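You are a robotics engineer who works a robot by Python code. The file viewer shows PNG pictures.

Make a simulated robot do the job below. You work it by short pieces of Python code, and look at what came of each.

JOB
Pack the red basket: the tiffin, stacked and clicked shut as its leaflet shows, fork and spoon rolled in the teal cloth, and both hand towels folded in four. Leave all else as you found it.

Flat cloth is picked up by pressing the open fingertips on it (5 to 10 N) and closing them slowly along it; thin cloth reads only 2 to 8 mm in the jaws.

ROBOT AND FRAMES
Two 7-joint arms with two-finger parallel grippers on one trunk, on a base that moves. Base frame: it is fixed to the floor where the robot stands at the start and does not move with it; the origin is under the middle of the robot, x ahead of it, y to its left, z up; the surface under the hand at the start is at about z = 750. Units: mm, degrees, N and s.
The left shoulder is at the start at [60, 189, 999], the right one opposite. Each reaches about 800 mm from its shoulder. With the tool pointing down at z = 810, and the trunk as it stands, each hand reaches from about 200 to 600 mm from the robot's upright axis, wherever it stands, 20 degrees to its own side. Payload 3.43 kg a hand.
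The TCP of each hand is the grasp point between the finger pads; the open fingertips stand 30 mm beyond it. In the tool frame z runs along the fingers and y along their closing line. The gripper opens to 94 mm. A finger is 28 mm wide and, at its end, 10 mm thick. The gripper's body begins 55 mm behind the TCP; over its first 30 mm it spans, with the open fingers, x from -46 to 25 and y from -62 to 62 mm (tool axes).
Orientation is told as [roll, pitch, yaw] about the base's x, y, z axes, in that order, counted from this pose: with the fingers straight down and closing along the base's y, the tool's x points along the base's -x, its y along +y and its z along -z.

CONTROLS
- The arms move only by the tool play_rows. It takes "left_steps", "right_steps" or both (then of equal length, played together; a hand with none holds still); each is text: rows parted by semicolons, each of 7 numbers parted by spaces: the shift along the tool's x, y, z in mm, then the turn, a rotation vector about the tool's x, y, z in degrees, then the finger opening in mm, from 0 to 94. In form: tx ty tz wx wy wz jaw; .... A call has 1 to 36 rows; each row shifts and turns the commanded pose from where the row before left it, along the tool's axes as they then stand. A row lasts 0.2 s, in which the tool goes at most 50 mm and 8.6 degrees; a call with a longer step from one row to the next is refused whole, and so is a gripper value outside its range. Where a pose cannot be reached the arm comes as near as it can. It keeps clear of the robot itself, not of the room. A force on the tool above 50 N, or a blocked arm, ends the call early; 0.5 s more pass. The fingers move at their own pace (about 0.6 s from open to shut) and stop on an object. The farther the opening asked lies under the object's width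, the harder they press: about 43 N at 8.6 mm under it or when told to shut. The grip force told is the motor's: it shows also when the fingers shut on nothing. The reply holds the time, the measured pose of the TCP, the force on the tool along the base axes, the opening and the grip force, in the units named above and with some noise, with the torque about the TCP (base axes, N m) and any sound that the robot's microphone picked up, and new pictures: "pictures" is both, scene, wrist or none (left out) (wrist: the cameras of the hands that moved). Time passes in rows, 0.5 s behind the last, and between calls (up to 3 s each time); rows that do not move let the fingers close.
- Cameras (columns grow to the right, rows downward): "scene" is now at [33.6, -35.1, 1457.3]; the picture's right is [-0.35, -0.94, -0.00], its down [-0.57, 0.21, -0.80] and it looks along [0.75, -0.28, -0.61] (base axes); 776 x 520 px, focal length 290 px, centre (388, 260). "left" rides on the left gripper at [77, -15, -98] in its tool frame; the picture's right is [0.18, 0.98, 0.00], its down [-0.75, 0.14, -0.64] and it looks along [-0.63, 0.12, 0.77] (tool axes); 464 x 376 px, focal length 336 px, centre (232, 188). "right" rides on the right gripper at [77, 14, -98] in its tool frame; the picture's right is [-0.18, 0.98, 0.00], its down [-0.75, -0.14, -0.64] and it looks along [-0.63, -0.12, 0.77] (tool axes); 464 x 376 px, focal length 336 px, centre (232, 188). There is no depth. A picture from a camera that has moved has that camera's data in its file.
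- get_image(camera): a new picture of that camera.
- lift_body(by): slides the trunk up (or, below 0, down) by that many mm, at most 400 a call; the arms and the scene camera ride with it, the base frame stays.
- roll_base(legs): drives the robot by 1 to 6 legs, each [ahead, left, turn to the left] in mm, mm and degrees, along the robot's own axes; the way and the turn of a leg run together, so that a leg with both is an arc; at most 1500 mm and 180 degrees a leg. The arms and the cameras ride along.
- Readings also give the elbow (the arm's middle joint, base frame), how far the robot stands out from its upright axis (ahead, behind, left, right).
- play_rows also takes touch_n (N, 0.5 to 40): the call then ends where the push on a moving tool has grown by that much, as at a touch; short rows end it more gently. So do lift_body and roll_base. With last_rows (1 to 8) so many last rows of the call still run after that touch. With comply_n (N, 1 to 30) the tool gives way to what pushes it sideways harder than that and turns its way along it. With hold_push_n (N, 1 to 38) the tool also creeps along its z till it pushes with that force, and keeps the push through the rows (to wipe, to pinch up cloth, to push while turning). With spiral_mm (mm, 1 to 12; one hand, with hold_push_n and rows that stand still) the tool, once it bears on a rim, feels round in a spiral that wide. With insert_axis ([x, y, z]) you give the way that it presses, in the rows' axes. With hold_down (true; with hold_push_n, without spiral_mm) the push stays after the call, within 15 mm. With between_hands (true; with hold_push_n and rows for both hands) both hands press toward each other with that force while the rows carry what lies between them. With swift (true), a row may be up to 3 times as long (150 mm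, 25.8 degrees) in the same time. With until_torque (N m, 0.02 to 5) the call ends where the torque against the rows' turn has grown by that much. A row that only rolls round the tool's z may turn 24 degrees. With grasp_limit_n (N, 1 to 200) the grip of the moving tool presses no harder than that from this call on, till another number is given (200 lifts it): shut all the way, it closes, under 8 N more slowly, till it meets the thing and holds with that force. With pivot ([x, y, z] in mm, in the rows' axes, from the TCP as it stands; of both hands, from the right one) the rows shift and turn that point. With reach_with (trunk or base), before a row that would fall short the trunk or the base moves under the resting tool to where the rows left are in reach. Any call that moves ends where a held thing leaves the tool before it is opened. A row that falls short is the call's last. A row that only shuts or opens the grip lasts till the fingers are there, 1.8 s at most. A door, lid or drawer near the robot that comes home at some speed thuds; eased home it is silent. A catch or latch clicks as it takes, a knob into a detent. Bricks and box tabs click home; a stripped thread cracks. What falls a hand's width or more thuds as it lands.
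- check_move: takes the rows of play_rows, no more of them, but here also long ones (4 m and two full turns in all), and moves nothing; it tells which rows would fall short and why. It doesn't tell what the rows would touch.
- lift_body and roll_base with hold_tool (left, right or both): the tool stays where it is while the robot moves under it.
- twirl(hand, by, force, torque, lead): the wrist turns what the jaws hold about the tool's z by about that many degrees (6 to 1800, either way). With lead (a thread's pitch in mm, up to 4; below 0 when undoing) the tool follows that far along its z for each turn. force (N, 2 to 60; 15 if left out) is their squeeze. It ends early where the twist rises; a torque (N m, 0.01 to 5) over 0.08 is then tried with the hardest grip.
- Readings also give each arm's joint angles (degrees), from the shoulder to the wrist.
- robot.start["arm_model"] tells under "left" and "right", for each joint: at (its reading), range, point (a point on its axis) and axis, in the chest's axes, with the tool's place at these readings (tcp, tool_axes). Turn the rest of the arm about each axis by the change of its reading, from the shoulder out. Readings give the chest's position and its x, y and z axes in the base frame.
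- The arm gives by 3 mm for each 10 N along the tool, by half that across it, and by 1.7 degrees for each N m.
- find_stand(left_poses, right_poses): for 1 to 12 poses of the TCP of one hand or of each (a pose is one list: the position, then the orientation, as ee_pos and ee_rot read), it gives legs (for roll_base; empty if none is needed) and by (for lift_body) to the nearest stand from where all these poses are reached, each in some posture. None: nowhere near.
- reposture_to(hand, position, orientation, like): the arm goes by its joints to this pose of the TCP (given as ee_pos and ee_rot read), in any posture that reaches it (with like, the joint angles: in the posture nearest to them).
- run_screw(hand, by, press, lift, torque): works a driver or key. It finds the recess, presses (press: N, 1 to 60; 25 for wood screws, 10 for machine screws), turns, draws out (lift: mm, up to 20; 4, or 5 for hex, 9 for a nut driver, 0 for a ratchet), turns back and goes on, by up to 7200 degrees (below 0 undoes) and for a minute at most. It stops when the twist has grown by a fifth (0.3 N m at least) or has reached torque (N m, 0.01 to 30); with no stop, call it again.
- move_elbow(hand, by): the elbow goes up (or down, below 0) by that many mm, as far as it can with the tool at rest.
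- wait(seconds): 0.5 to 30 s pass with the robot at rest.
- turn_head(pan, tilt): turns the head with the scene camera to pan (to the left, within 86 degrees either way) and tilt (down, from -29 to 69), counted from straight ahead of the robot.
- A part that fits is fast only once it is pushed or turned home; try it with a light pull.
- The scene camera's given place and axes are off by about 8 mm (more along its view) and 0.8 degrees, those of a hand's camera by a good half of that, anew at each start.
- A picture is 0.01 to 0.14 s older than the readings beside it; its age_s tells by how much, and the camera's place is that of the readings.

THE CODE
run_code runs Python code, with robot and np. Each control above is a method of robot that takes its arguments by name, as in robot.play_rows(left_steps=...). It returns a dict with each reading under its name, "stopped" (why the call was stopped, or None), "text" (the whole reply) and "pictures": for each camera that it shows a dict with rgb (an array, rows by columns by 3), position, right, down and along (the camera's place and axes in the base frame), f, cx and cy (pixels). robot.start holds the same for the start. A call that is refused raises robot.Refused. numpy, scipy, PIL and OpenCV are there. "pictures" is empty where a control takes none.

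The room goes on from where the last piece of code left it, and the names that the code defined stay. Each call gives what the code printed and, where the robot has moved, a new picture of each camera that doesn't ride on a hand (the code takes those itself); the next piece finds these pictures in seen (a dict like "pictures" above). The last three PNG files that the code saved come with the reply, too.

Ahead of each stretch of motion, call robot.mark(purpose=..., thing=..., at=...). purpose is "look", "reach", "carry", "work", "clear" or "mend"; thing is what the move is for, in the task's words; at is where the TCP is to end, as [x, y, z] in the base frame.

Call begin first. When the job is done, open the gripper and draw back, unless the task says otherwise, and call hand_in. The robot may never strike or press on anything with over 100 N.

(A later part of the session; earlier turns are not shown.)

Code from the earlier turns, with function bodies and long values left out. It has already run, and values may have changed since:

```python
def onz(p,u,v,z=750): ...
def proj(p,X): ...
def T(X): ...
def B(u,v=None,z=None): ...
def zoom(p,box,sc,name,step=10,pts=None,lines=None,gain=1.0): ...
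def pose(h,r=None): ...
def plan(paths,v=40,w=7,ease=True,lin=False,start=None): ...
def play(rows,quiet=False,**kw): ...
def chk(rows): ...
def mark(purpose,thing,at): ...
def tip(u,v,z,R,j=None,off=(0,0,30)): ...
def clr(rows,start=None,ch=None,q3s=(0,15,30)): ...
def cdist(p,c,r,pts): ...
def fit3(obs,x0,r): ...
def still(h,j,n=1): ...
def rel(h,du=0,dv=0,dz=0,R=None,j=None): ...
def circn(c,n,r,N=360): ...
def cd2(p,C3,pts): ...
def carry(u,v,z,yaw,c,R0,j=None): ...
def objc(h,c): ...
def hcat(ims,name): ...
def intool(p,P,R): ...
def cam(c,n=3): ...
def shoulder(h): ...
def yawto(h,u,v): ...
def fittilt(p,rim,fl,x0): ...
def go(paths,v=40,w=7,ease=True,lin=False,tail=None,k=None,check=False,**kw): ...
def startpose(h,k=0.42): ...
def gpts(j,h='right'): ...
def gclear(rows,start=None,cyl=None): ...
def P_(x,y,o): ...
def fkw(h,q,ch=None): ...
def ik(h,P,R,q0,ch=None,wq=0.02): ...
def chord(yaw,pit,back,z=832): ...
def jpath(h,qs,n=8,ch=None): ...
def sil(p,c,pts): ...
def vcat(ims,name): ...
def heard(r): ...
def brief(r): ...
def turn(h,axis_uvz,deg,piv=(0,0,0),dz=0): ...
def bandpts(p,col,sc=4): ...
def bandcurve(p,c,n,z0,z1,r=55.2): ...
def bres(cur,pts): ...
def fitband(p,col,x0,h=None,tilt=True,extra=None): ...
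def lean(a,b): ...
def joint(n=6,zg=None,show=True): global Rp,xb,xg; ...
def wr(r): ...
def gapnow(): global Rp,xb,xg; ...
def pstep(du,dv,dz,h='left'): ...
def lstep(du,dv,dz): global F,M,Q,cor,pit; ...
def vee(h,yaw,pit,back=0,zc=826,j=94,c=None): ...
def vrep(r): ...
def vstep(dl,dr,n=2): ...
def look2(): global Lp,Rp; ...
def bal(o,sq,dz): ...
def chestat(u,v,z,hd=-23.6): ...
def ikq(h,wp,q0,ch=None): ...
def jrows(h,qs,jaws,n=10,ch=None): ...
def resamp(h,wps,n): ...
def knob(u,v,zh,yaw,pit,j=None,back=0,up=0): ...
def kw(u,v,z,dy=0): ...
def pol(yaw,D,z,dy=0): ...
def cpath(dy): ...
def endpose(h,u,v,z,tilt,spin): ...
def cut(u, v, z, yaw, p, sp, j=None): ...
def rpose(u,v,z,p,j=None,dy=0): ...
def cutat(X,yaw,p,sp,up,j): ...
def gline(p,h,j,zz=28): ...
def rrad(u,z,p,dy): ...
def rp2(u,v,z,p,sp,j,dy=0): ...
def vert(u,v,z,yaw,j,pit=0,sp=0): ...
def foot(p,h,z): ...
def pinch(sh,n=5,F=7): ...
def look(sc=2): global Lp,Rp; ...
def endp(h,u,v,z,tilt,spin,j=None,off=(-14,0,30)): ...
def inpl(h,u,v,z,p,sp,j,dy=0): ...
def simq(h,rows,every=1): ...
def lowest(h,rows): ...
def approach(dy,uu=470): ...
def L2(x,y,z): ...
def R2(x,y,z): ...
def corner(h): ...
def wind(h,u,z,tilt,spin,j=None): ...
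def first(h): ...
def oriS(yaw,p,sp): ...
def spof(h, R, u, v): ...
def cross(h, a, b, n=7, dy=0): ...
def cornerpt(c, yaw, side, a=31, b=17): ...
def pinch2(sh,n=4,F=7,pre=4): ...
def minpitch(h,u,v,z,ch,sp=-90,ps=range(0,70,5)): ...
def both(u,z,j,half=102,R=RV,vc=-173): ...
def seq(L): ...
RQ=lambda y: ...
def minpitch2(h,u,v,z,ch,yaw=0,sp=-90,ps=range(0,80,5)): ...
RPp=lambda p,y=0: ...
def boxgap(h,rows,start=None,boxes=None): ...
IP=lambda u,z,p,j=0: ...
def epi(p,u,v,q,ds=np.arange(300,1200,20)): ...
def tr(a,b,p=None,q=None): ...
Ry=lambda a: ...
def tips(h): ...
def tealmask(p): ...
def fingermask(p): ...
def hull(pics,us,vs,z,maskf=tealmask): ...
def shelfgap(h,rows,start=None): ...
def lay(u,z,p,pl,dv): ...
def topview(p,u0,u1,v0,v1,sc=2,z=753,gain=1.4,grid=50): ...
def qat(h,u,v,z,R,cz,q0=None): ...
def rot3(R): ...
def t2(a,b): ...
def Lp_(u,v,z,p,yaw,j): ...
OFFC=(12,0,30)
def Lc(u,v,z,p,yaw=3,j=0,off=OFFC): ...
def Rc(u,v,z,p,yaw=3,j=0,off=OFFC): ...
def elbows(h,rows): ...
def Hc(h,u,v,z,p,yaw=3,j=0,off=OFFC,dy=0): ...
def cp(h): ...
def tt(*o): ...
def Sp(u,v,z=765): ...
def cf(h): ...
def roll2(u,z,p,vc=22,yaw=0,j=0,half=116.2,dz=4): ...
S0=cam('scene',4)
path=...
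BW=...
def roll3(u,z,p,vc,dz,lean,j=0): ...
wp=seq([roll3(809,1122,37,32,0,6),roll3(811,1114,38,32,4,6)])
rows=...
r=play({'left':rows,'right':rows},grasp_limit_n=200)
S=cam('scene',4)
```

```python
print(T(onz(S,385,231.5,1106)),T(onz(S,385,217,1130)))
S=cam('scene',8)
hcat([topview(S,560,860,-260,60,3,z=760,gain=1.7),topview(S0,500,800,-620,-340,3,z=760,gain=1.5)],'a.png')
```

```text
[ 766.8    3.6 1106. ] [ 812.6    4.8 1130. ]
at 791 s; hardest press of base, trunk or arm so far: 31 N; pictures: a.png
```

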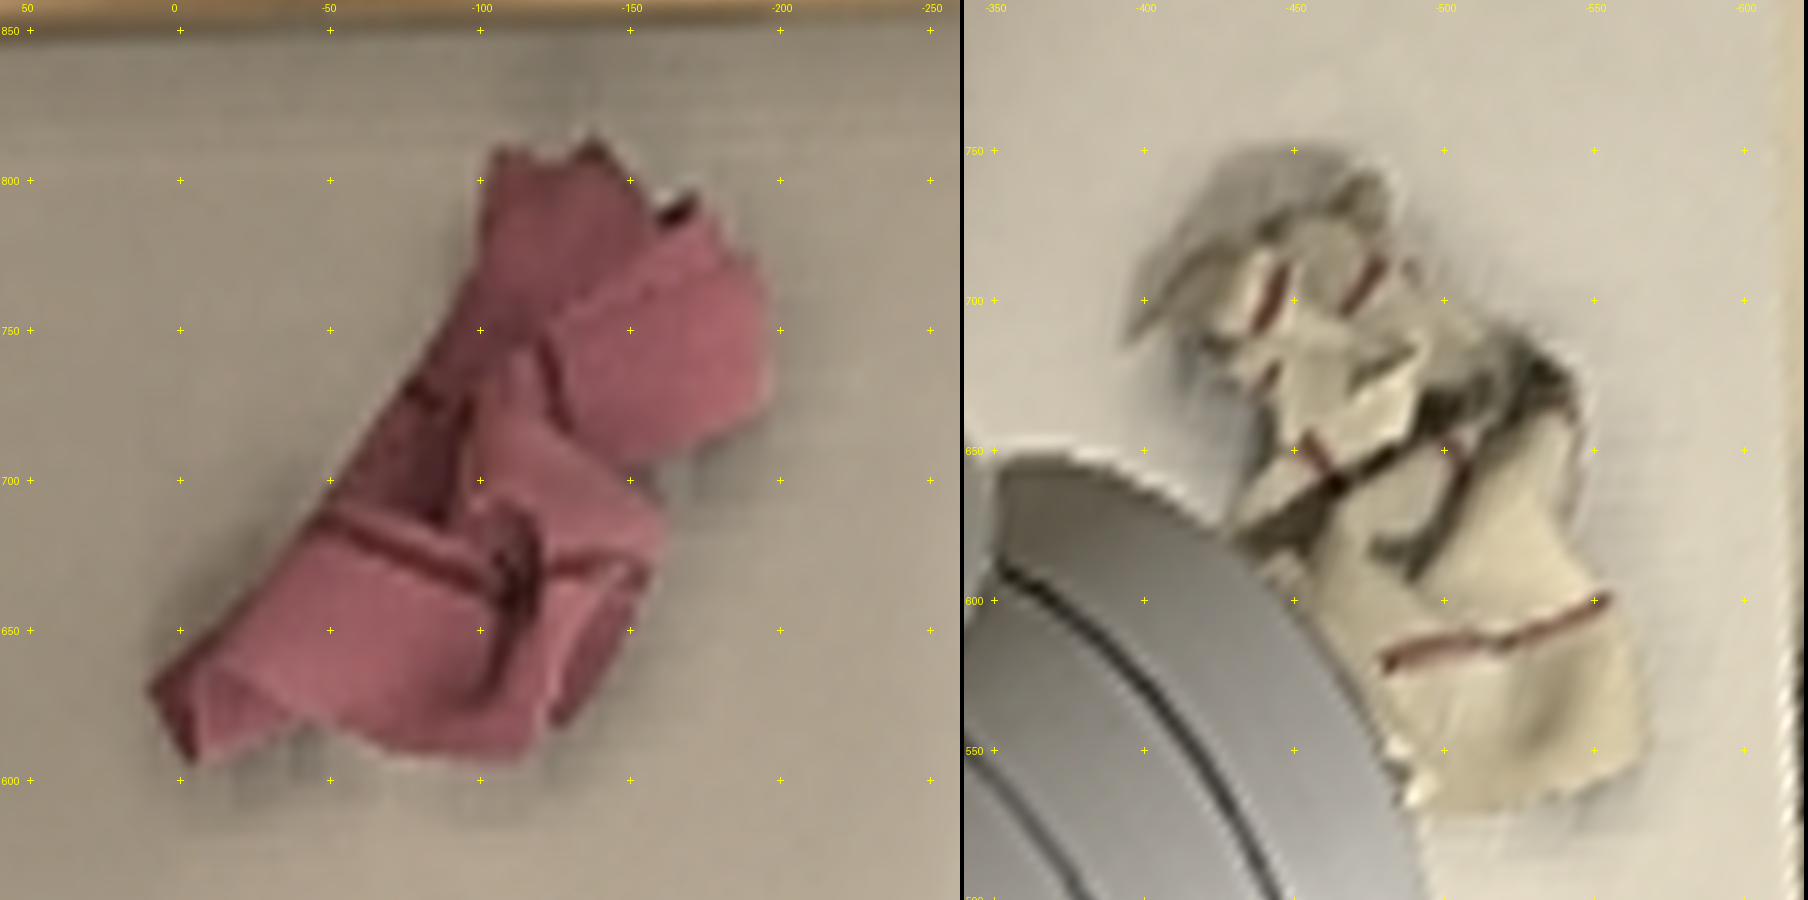

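```python
mark('reach','pink towel, corner',(610,0,790))
wp={'left':[tip(690,143,1228,oriS(0,32,-90),26),tip(560,150,1235,oriS(0,20,-75),28),tip(490,140,1130,oriS(-4,6,-50),30),tip(480,90,960,oriS(-10,2,-22),30),inpl('left',520,40,860,12,-8,30),inpl('left',575,15,825,24,-8,30)],
    'right':[tip(690,-88,1226,oriS(0,32,88),26),tip(560,-110,1235,oriS(0,20,75),28),tip(490,-140,1130,oriS(6,6,55),30),tip(480,-160,970,oriS(7,2,25),30),inpl('right',520,-165,880,12,5,30),inpl('right',570,-165,860,24,0,30)]}
rows=plan(wp,v=42,w=8);chk(rows);clr(rows)
for h in rows: simq(h,rows[h],3);shelfgap(h,rows[h])
boxgap('left',rows['left'][:8],boxes=BW)
```

```text
19 rows: every row is in reach
left clear min 52 at row 0 of 19, end 73; wrist dist max 509
right clear min 48 at row 0 of 19, end 69; wrist dist max 528
left [[-4, 23, 97], [-2, 30, 87], [0, 35, 67], [0, 29, 47], [0, 17, 29], [-6, 4, 19], [0, -8, 7]] [-18, 71, 32, 61, 0, -8, 7]
left gap to shelf [63, 82, 60, 48, 65, 72, 68, 70, 81, 58, 51, 52, 53, 60, 71, 75, 65, 67, 69]
right [[-24, 30, 122], [-12, 32, 105], [-4, 35, 82], [-1, 29, 57], [1, 17, 32], [-10, 2, 21], [0, -11, 0]] [-6, 58, 44, 66, 0, -11, 0]
right gap to shelf [60, 80, 59, 47, 65, 72, 68, 70, 81, 58, 50, 52, 49, 55, 64, 68, 71, 68, 63]
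left gap to walls [6, 24, 42, 50, 68, 75, 72, 74]
at 791 s; hardest press of base, trunk or arm so far: 31 N; pictures: scene
```

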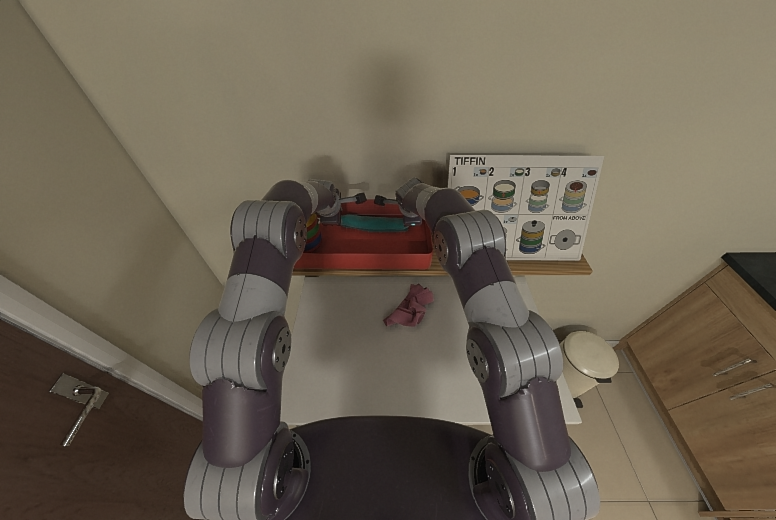

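```python
r=play(rows);brief(r)
S=cam('scene',6);look()
zoom(S,(255,185,450,280),6,'b.png',step=10,gain=1.5)
```

```text
left uvz [564.1  19.4 852.6] rot [ -3.5 -23.7  -9.3] F [ 0.3 -1.   0. ] Tq [0.09, 0.06, 0.05] gap 30.0 grip 0.0 q [-17.4, 71.2, 30.8, 62.8, -0.4, -8.8, 8.1] elb [ 382.3   76.3 1292.9]
right uvz [ 558.6 -166.   887.1] rot [  0.2 -23.9   5.3] F [-0.3  0.6  0.3] Tq [-0.09, -0.03, -0.04] gap 29.7 grip 0.0 q [-5.7, 60.1, 36.8, 71.9, -0.4, -12.7, 0.6] elb [ 387.3 -182.1 1335.2]
  >> left joints allow a turn about the tool's z of: [340.0, -160.0]
  >> right joints allow a turn about the tool's z of: [170.0, -170.0]
  >> hardest press of base, trunk or arm so far: 31 N
  >> stops so far: 3, the hardest at 79 N
  left [564.1  19.4 852.6] F [ 0.3 -1.   0. ] Tq [0.09, 0.06, 0.05] gap 30.0 |  right [ 558.6 -166.   887.1] F [-0.3  0.6  0.3] Tq [-0.09, -0.03, -0.04] gap 29.7 |[]
at 796 s; hardest press of base, trunk or arm so far: 31 N; pictures: scene, a.png, b.png
```

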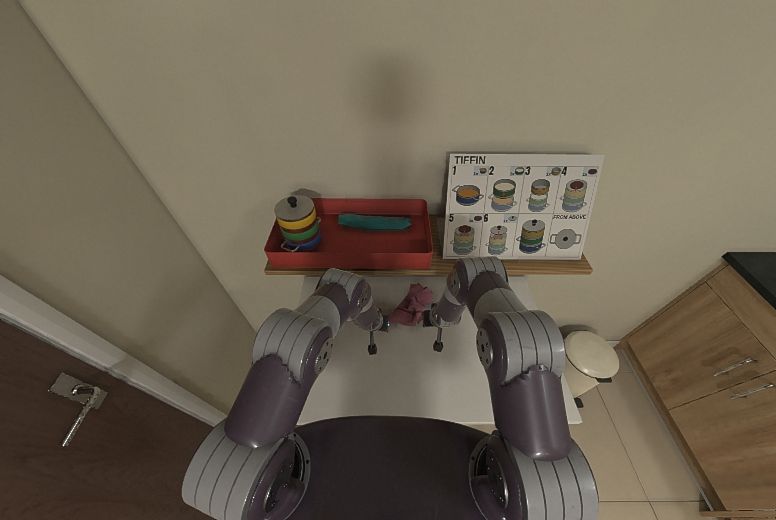

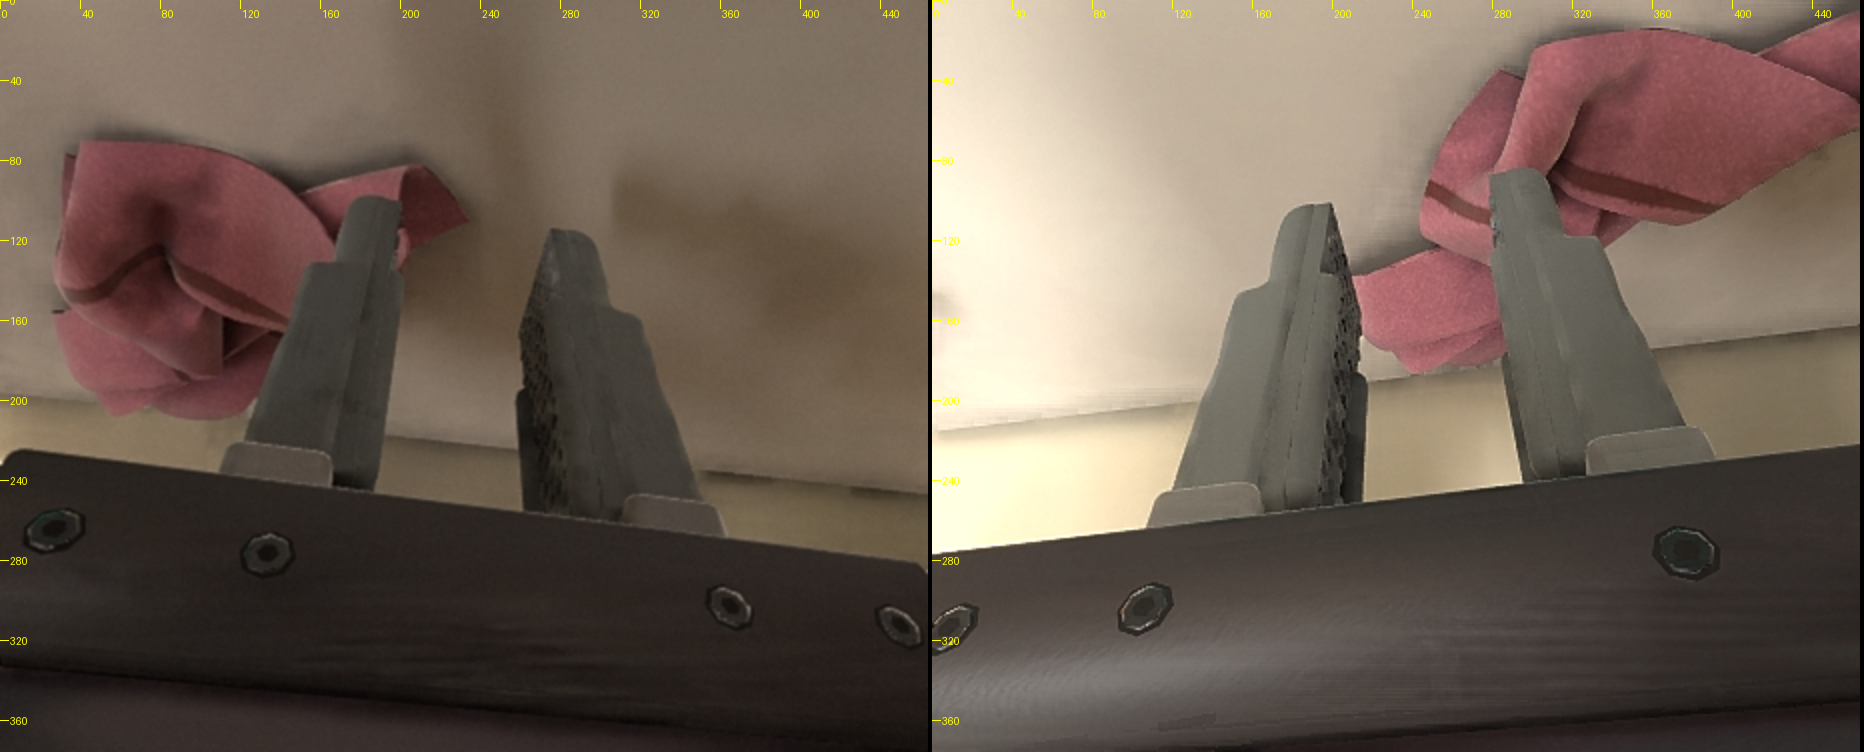

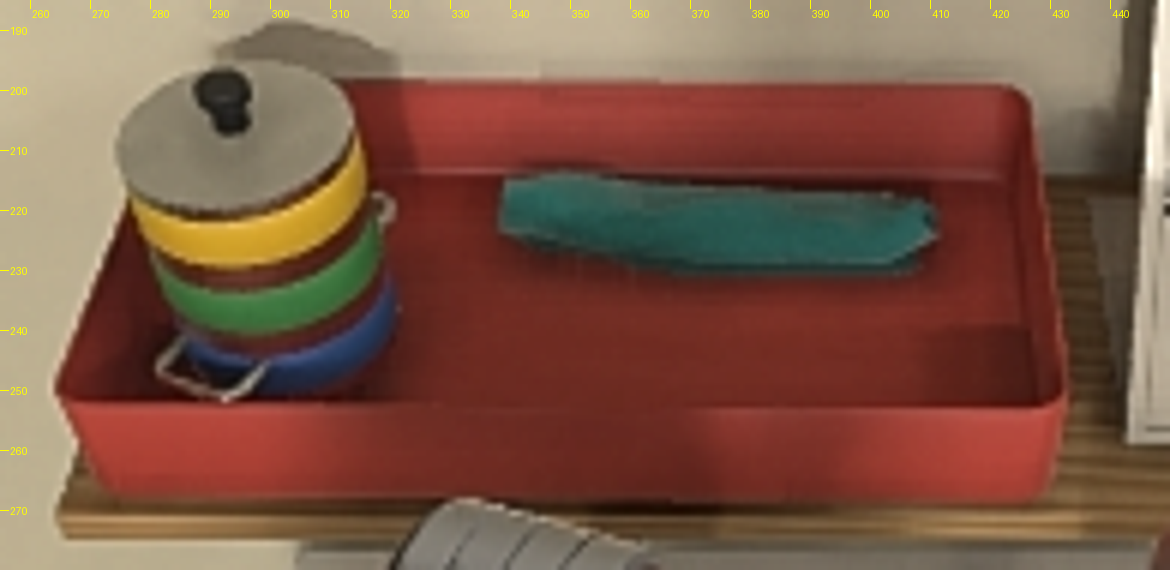

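```python
Lp=cam('left',8);Rp=cam('right',8)
def up(p,box,sc,gain=1.5,step=20):
    return zoom(p,box,sc,None,step=step,gain=gain)
hcat([up(Lp,(15,55,250,220),4,2.0),up(Rp,(200,0,464,195),3.4,1.5)],'a.png')
hcat([topview(Lp,570,760,-190,40,4,z=760,gain=2),topview(Rp,570,760,-190,40,4,z=760,gain=1.5)],'b.png')
```

```text
at 796 s; hardest press of base, trunk or arm so far: 31 N; pictures: a.png, b.png
```

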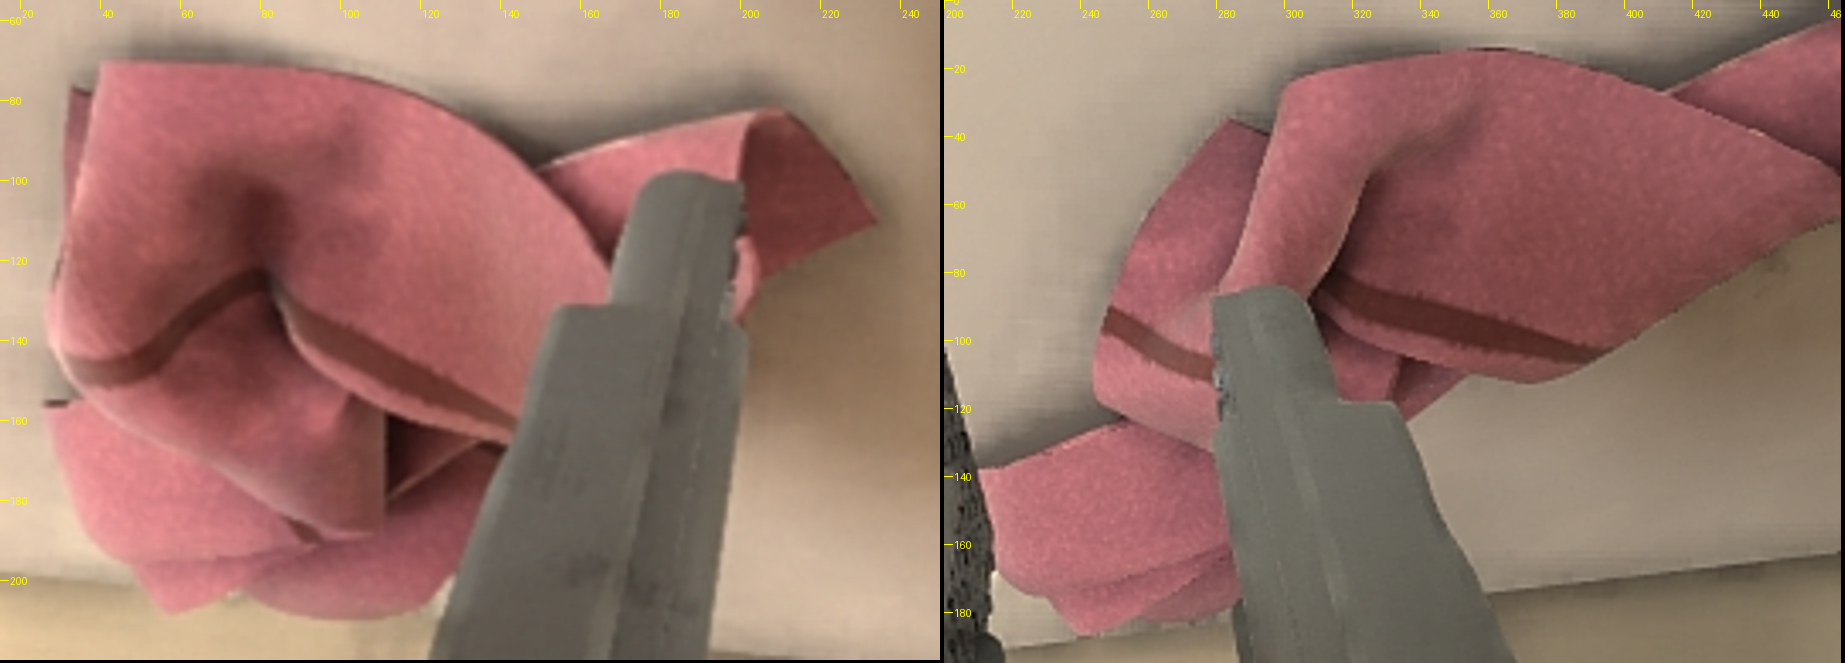

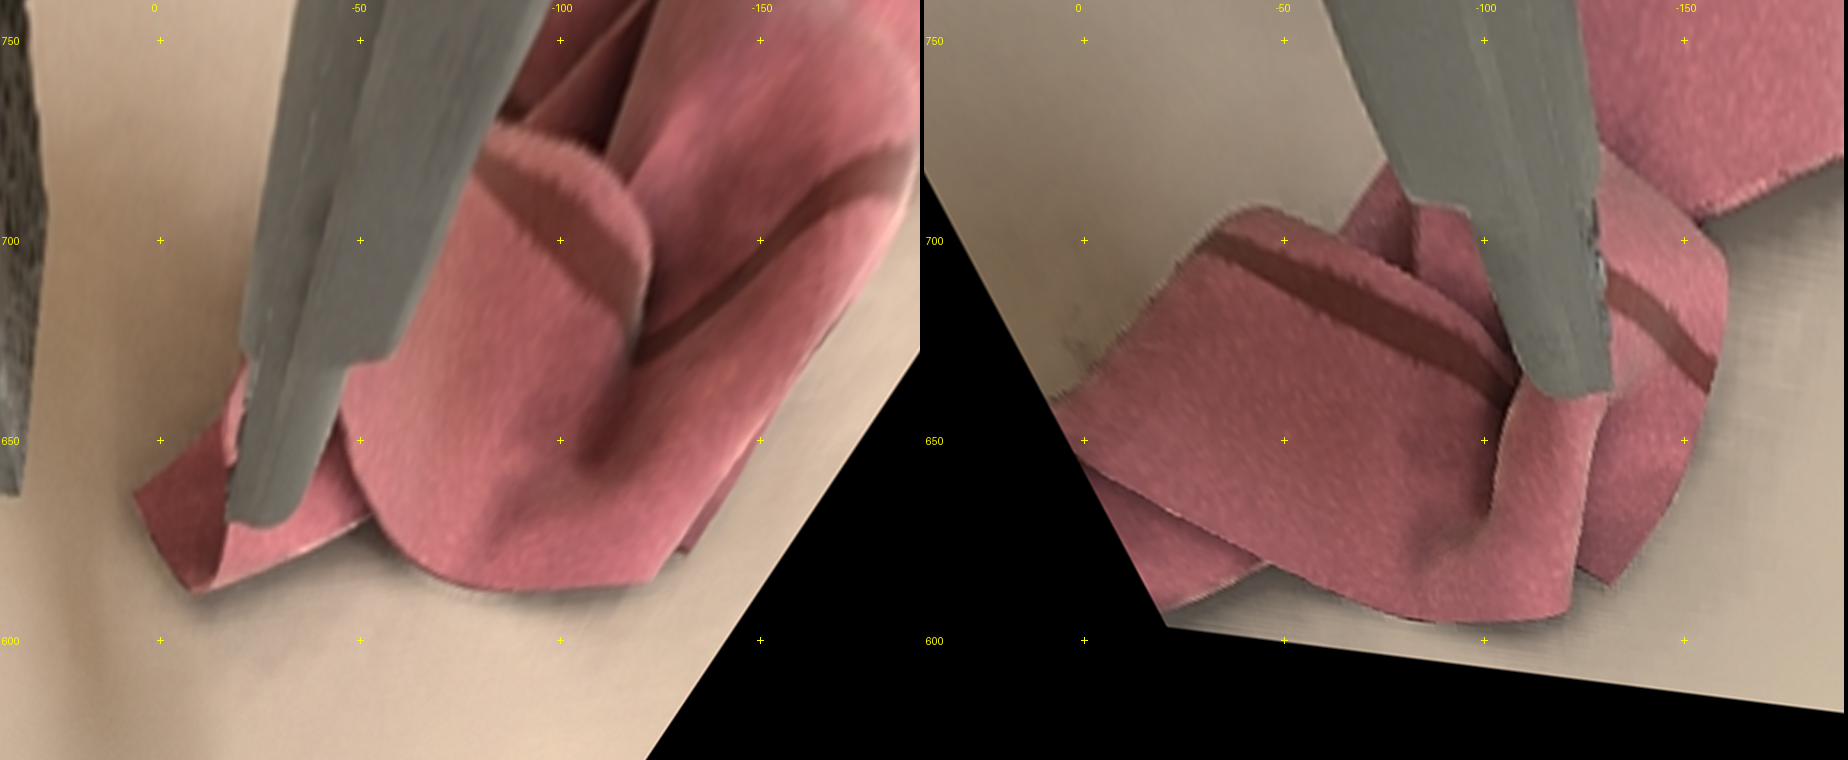

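```python
print('corner2');tt((Lp,32.5,76.5),(Rp,284,35))
print('top fold end');tt((Lp,40,70),(Rp,301,23))
print('stripe cross');tt((Lp,150,96),(Rp,411,27))
for nm,px,zs in [('corner1',(234.5,110),(756,760,765)),('loop',(208,82),(756,762,768)),('bright edge',(200,98),(762,770)),('side edge',(205,123),(756,760))]:
    print(nm,[T(onz(Lp,*px,z)).round(1).tolist() for z in zs])
Sx=cam('scene',8)
zoom(Sx,(378,300,412,332),24,'a.png',step=2,gain=1.8,pts=[proj(Sx,onz(Lp,234.5,110,757)),proj(Sx,onz(Lp,208,82,762))])
```

```text
corner2
[ 617.4 -130.1  760.3] [2.7, 2.7]
top fold end
[ 609.2 -119.9  761.4] [3.0, 3.0]
stripe cross
[619.  -47.8 765.5] [3.3, 3.3]
corner1 [[641.1, 6.7, 756.0], [636.4, 7.3, 760.0], [630.4, 8.0, 765.0]]
loop [[616.2, -10.4, 756.0], [610.0, -8.9, 762.0], [603.8, -7.4, 768.0]]
bright edge [[625.3, -15.5, 762.0], [616.2, -13.1, 770.0]]
side edge [[659.4, -16.2, 756.0], [654.1, -15.0, 760.0]]
at 796 s; hardest press of base, trunk or arm so far: 31 N; pictures: a.png
```

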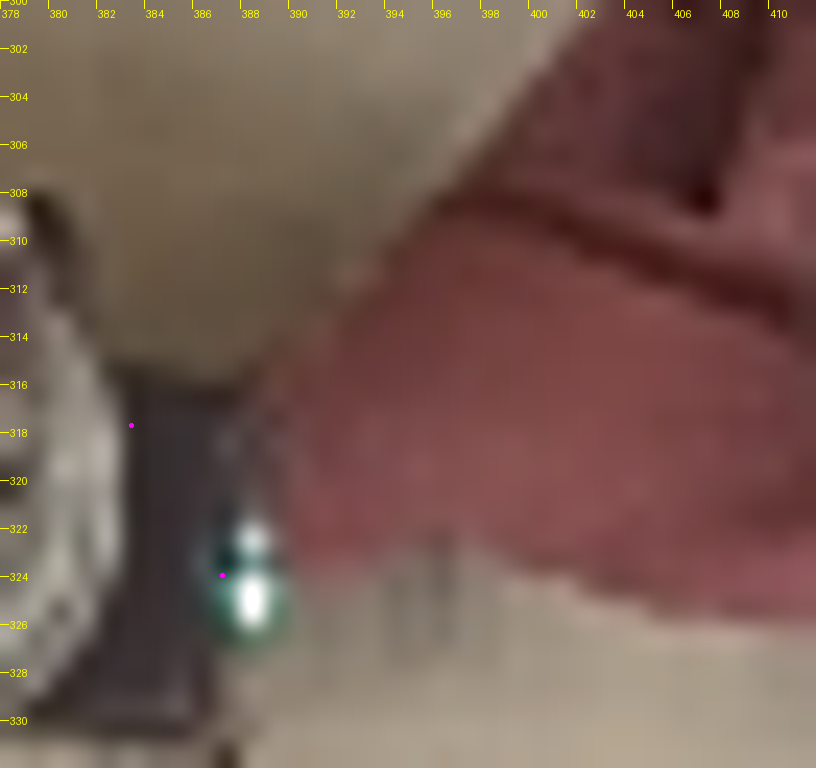

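```python
def Hi(h,u,v,z,p,j,sp=0,off=OFFC,dy=0):
    return tip(u,v,z,oriS(yawto(h,u,v)+dy,p,sp),j,off)
r=go({'left':[Hi('left',612,4,800,26,26),Hi('left',625,0,778,26,26)]},v=18,check=True)
L1=Lp;Lp=cam('left',4)
zoom(Lp,(120,20,340,200),4.5,'a.png',step=10,gain=2)
```

```text
left clear min 44 at row 4 of 6, end 46; wrist dist max 556
left uvz [622.6   0.8 810.3] rot [ -0.1 -25.8 -17.6] F [ 0.3 -1.2  0. ] Tq [0.12, 0.05, 0.06] gap 27.1 grip 0.1 q [-17.4, 91.5, 21.3, 36.8, 1.0, 4.4, -1.0] elb [ 375.8   79.  1212. ]
  >> left joints allow a turn about the tool's z of: [330.0, -330.0]
  >> hardest press of base, trunk or arm so far: 31 N
  >> stops so far: 3, the hardest at 79 N
at 798 s; hardest press of base, trunk or arm so far: 31 N; pictures: scene, a.png
```

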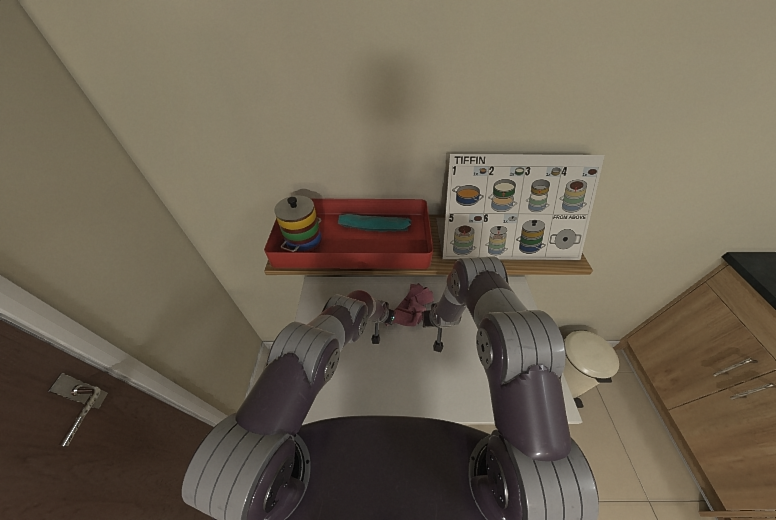

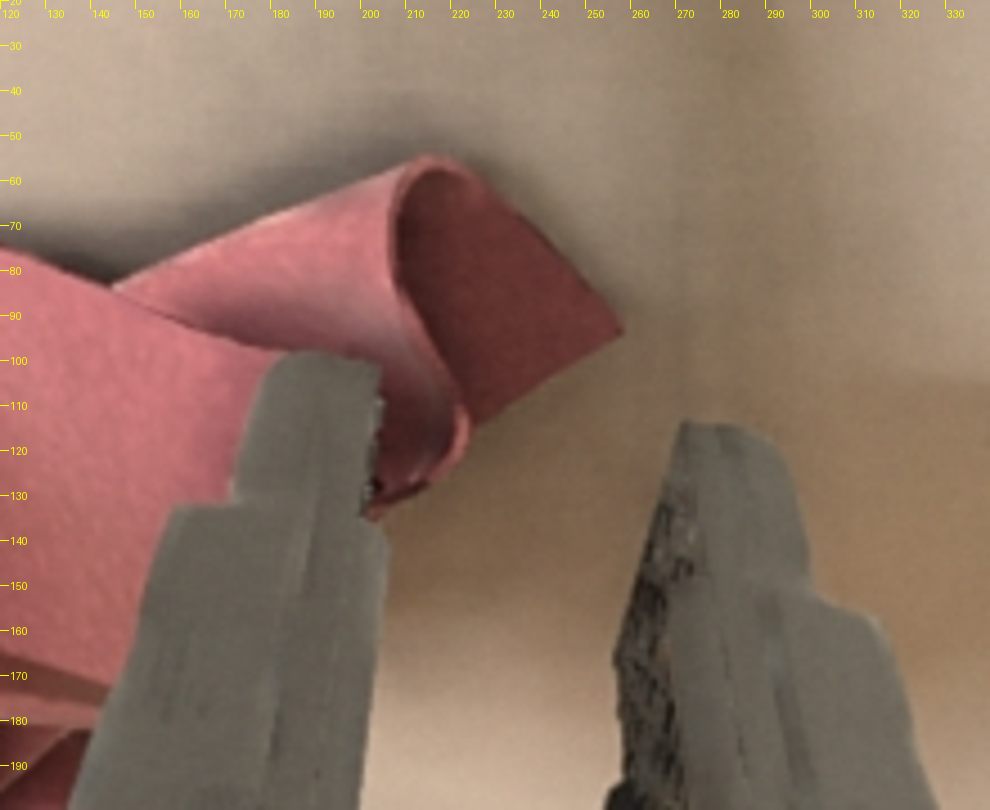

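```python
c=tt((L1,234.5,110),(Lp,258.5,93));l=tt((L1,208,82),(Lp,216,55))
P,R=pose('left')
for nm,X in (('corner',B(c)),('loop',B(l)),('bright edge',onz(Lp,208,85,768)),('far loop',onz(Lp,224,116,772)),('side',onz(Lp,225,115,758))): print(nm,T(X),R.T@(X-P))
print(cp('left'))
```

```text
[601.   11.3 789.6] [0.2, 0.2]
[613.   -9.4 758.9] [0.3, 0.3]
corner [601.   11.3 789.6] [30.4  3.4  8.3]
loop [613.   -9.4 758.9] [ 27.9 -12.6  43.6]
bright edge [620.2 -13.  768. ] [ 16.7 -13.8  38.9]
far loop [636.5  -8.3 772. ] [ 2.3 -4.5 41.5]
side [654.3 -12.1 758. ] [-7.9 -2.6 61.9]
[624.8   0.1 778.1]
at 798 s; hardest press of base, trunk or arm so far: 31 N; pictures: none, as the robot has not moved
```

```python
print(T(onz(Lp,258.5,93,760)))
r=go({'left':[Hi('left',626,-1,761,26,26)]},v=9,quiet=True)
y=np.radians(yawto('left',626,-1))
r=pinch2({'left':(np.sin(y),-np.cos(y))},n=2,pre=3,F=6);brief(r);print(cp('left'))
Lp=cam('left',4)
zoom(Lp,(120,20,340,200),4.5,'a.png',step=10,gain=2)
```

```text
[635.4   7.  760. ]
  left [623.2 -11.1 790.8] F [0.7 0.5 5.8] Tq [0.12, 0.04, 0.04] gap 0.0 |  right [ 558.1 -166.1  887.5] F [-0.3  0.6  0.2] Tq [-0.08, -0.02, -0.03] gap 29.7 |[] 
[625.6 -12.  758.6]
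at 801 s; hardest press of base, trunk or arm so far: 31 N; pictures: scene, a.png
```

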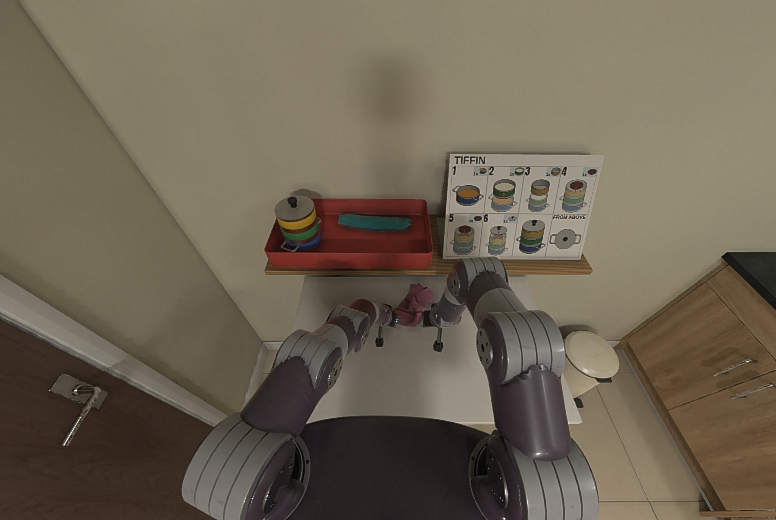

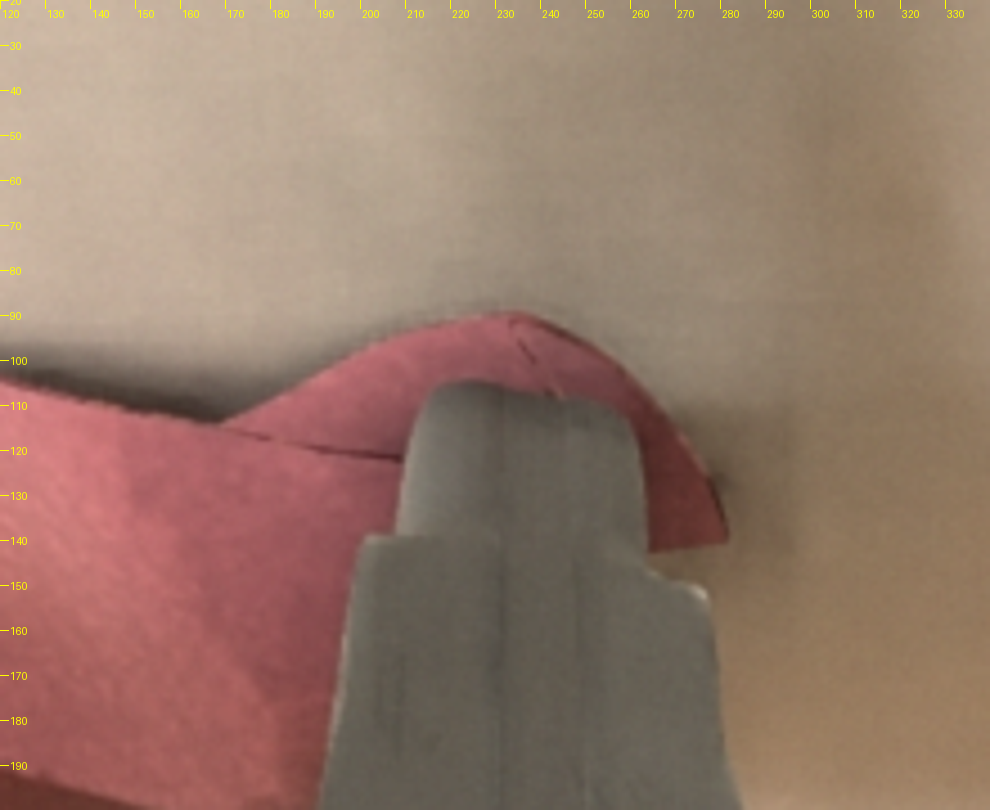

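```python
mark('mend','pink towel, slide the corner out',(575,50,790))
r=go({'left':[Hi('left',626,-8,770,26,0),Hi('left',627,2,770,26,0),Hi('left',627,2,759,26,0)]},v=10,k=1,quiet=True)
Rl=pose('left')[1];d=Rl.T@B(-48,42,0)
ws=np.array([0.5,1,1,1,1,0.5]);ws/=ws.sum()
r=play({'left':[[0]*7]*2+[list(d*w_)+[0,0,0,0] for w_ in ws]},hold_push_n=6,quiet=True);brief(r);c=cp('left');print(c)
r=go({'left':[Hi('left',c[0]-3,c[1],775,24,10),Hi('left',c[0]-15,c[1]-5,795,18,28)]},v=14,k=1,quiet=True)
look()
```

```text
left [587.   38.4 789.1] F [ 4.  -5.1 23. ] Tq [-0.27, -0.04, 0.08] gap 0.0 |  right [ 557.6 -166.9  887.6] F [-0.3  0.4  0. ] Tq [-0.06, -0.05, -0.02] gap 29.7 |[] 
[589.8  37.5 756.9]
at 806 s; hardest press of base, trunk or arm so far: 31 N; pictures: scene, a.png
```

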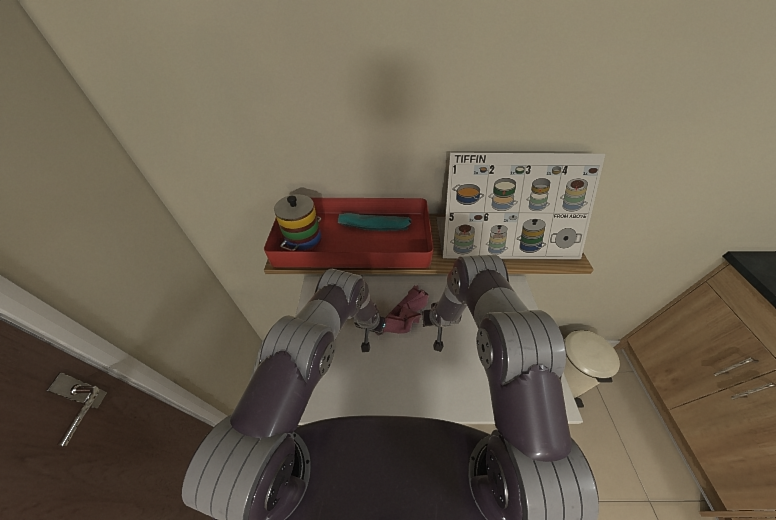

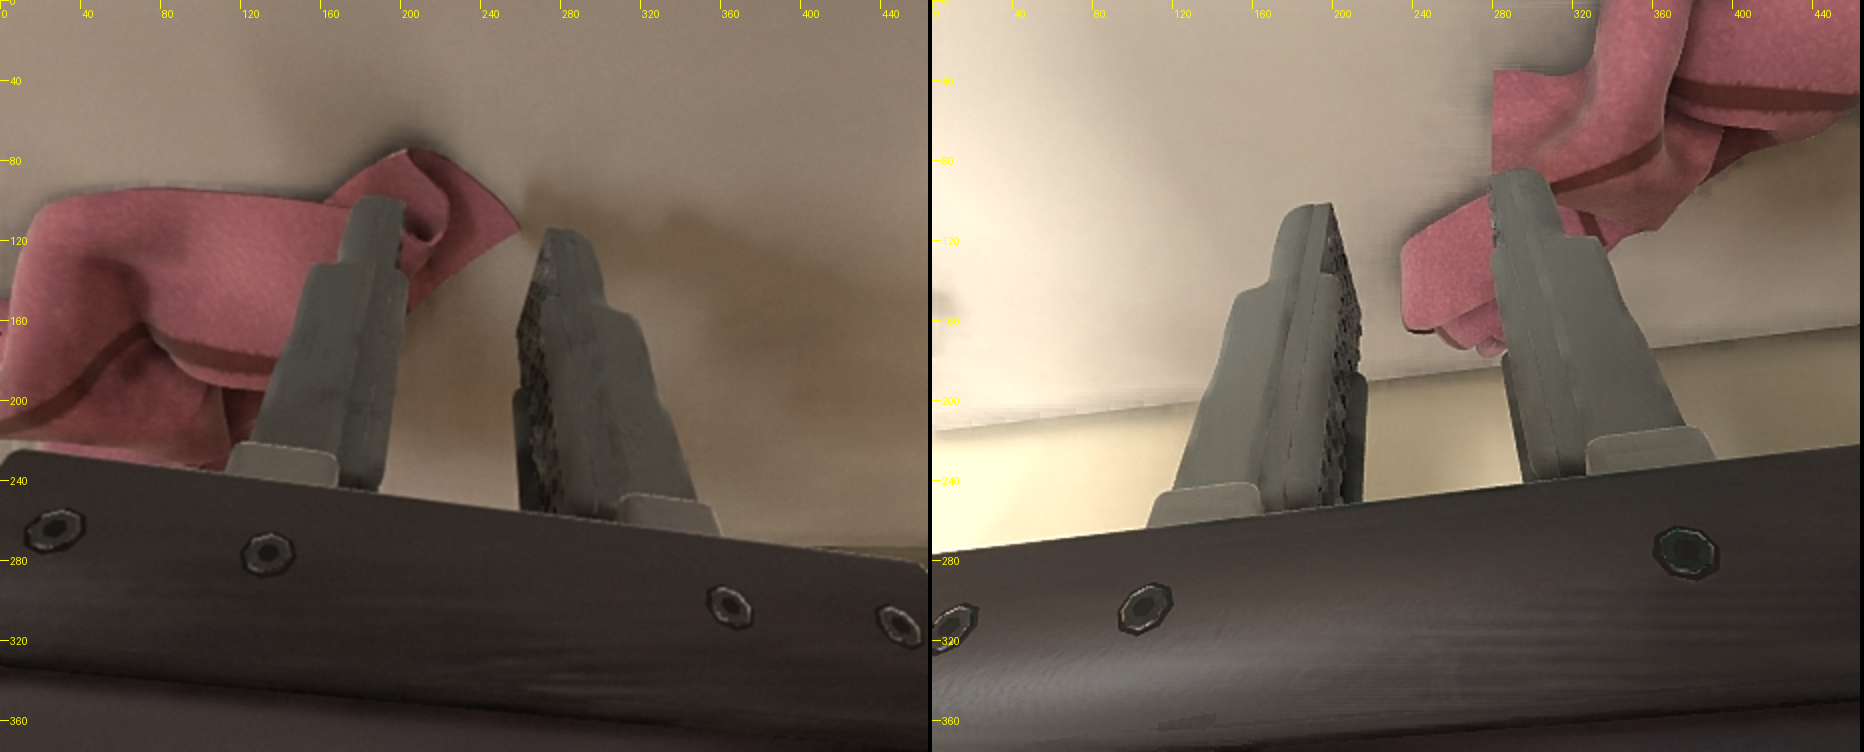

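```python
for nm,px,z in [('corner2',(280.5,35),756),('end edge',(310,38),756),('end edge',(327,35),757),('side edge',(280,85),756),('fold',(332,5),775)]: print('R',nm,T(onz(Rp,*px,z)))
for nm,px,z in [('corner1',(260,115),760),('loop',(205,74),760),('bright edge',(224,105),766),('side edge',(207,154),758)]: print('L',nm,T(onz(Lp,*px,z)))
hcat([topview(Lp,540,720,-160,90,3.6,z=760,gain=2),topview(Rp,540,720,-190,60,3.6,z=757,gain=1.5)],'b.png')
```

```text
R corner2 [ 617.2 -132.5  756. ]
R end edge [ 622.4 -112.   756. ]
R end edge [ 620.7 -100.9  757. ]
R side edge [ 664.8 -130.2  756. ]
R fold [ 585.1 -108.1  775. ]
L corner1 [597.3  45.4 760. ]
L loop [568.9  19.5 760. ]
L bright edge [583.7  27.5 766. ]
L side edge [632.4   9.9 758. ]
at 806 s; hardest press of base, trunk or arm so far: 31 N; pictures: b.png
```

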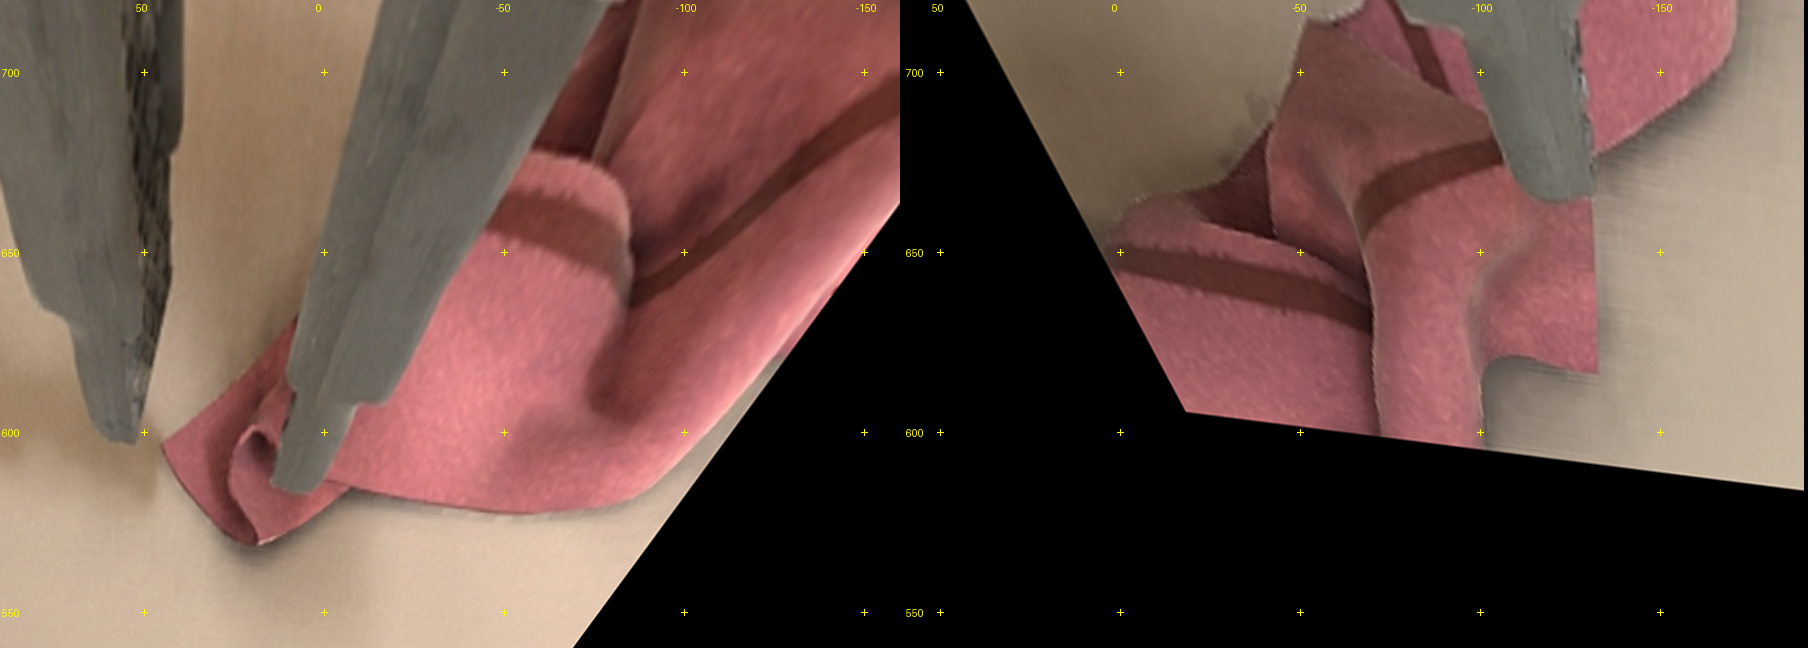

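```python
mark('reach','pink towel, both near corners',(625,-118,790))
wp={'right':[Hi('right',605,-130,815,24,19),Hi('right',624,-118.5,775,24,19,sp=8),Hi('right',625,-118.5,759,24,19,sp=8)],
    'left':[Hi('left',585,50,785,18,24),Hi('left',596,55,770,18,24),Hi('left',596,55,761,18,24)]}
r=go(wp,v=18,check=True,quiet=True)
P,R=pose('right');print(T(R[:,1]))
Rt=R.T;j0=19
rr=[[0]*6+[19]]*3;jp=19
for j in (13,0):
    d=np.array([0,1,0])*(jp-max(j,4))/2;rr.append(list(d)+[0,0,0,j]);jp=j
rr+=[[0]*7]*2
r=play({'right':rr,'left':[[0]*6+[24]]*len(rr)},hold_push_n=6,quiet=True);brief(r);print(cp('left'),cp('right'))
look()
```

```text
right clear min 36 at row 5 of 9, end 47; wrist dist max 555
left clear min 41 at row 6 of 9, end 46; wrist dist max 548
[-0.   1.   0.1]
  left [600.3  53.7 789.4] F [-0.2  0.7  6.2] Tq [0.03, 0.06, 0.02] gap 25.4 |  right [ 626.9 -112.8  786. ] F [-0.7 -0.2  3.9] Tq [-0.1, -0.03, -0.05] gap 2.0 |[] 
[598.2  54.1 757.2] [ 627.8 -111.1  753.7]
at 810 s; hardest press of base, trunk or arm so far: 31 N; pictures: scene, a.png
```

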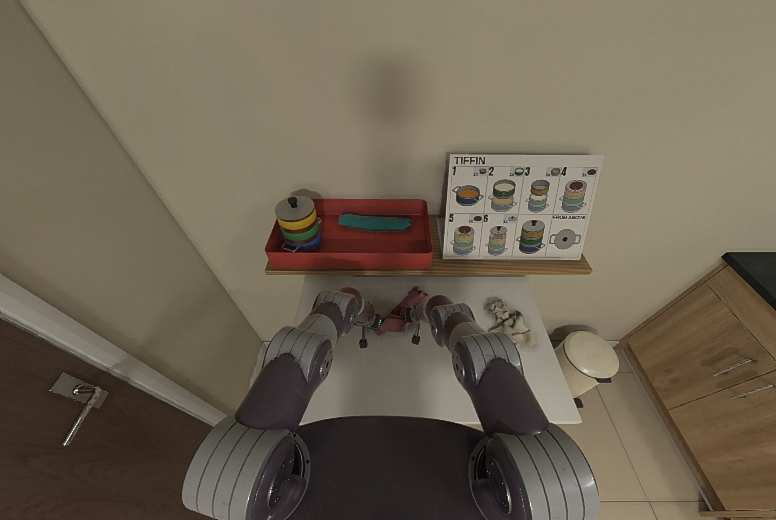

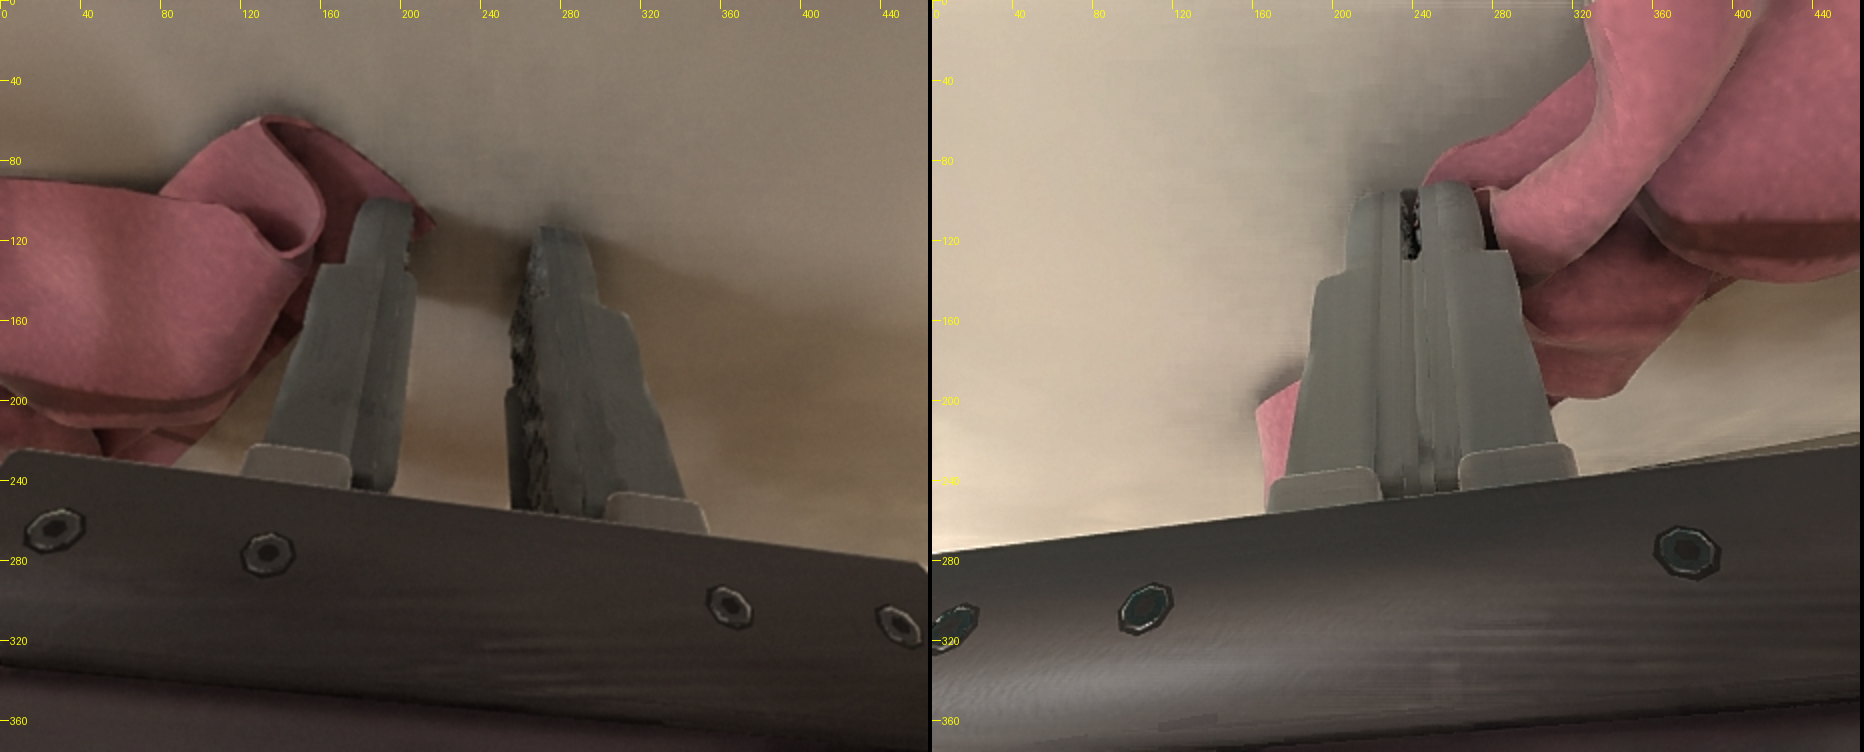

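```python
mark('work','pink towel, open the pleats',(540,-240,805))
r=go({'right':[Hi('right',622,-116,768,24,0,sp=8),Hi('right',580,-170,778,20,0,sp=8)]},v=18,k=1,quiet=True)
r=go({'right':[Hi('right',540,-250,778,16,0,sp=4)]},v=5,touch_n=2.0,quiet=True);brief(r);print(cp('right'),np.linalg.norm(cp('right')[:2]-[598,38]))
S=cam('scene',4);look()
topview(S,450,860,-330,150,2,z=760,gain=1.6).save('b.png')
```

```text
left [601.4  52.2 789.3] F [ 0.5 -0.7 -0.1] Tq [0.05, 0.06, 0.02] gap 25.4 |  right [ 556.2 -223.6  809.6] F [-0.4  0.7  0.1] Tq [-0.1, -0.04, 0.0] gap 2.0 |[] stopped in row 14 (right hand): the force on the tool changed by as much as was asked; the commanded pose now lies on the row's line, as far along as the tool got
[ 553.8 -222.3  777.4] 263.9772901895339
at 816 s; hardest press of base, trunk or arm so far: 31 N; pictures: scene, a.png, b.png
```

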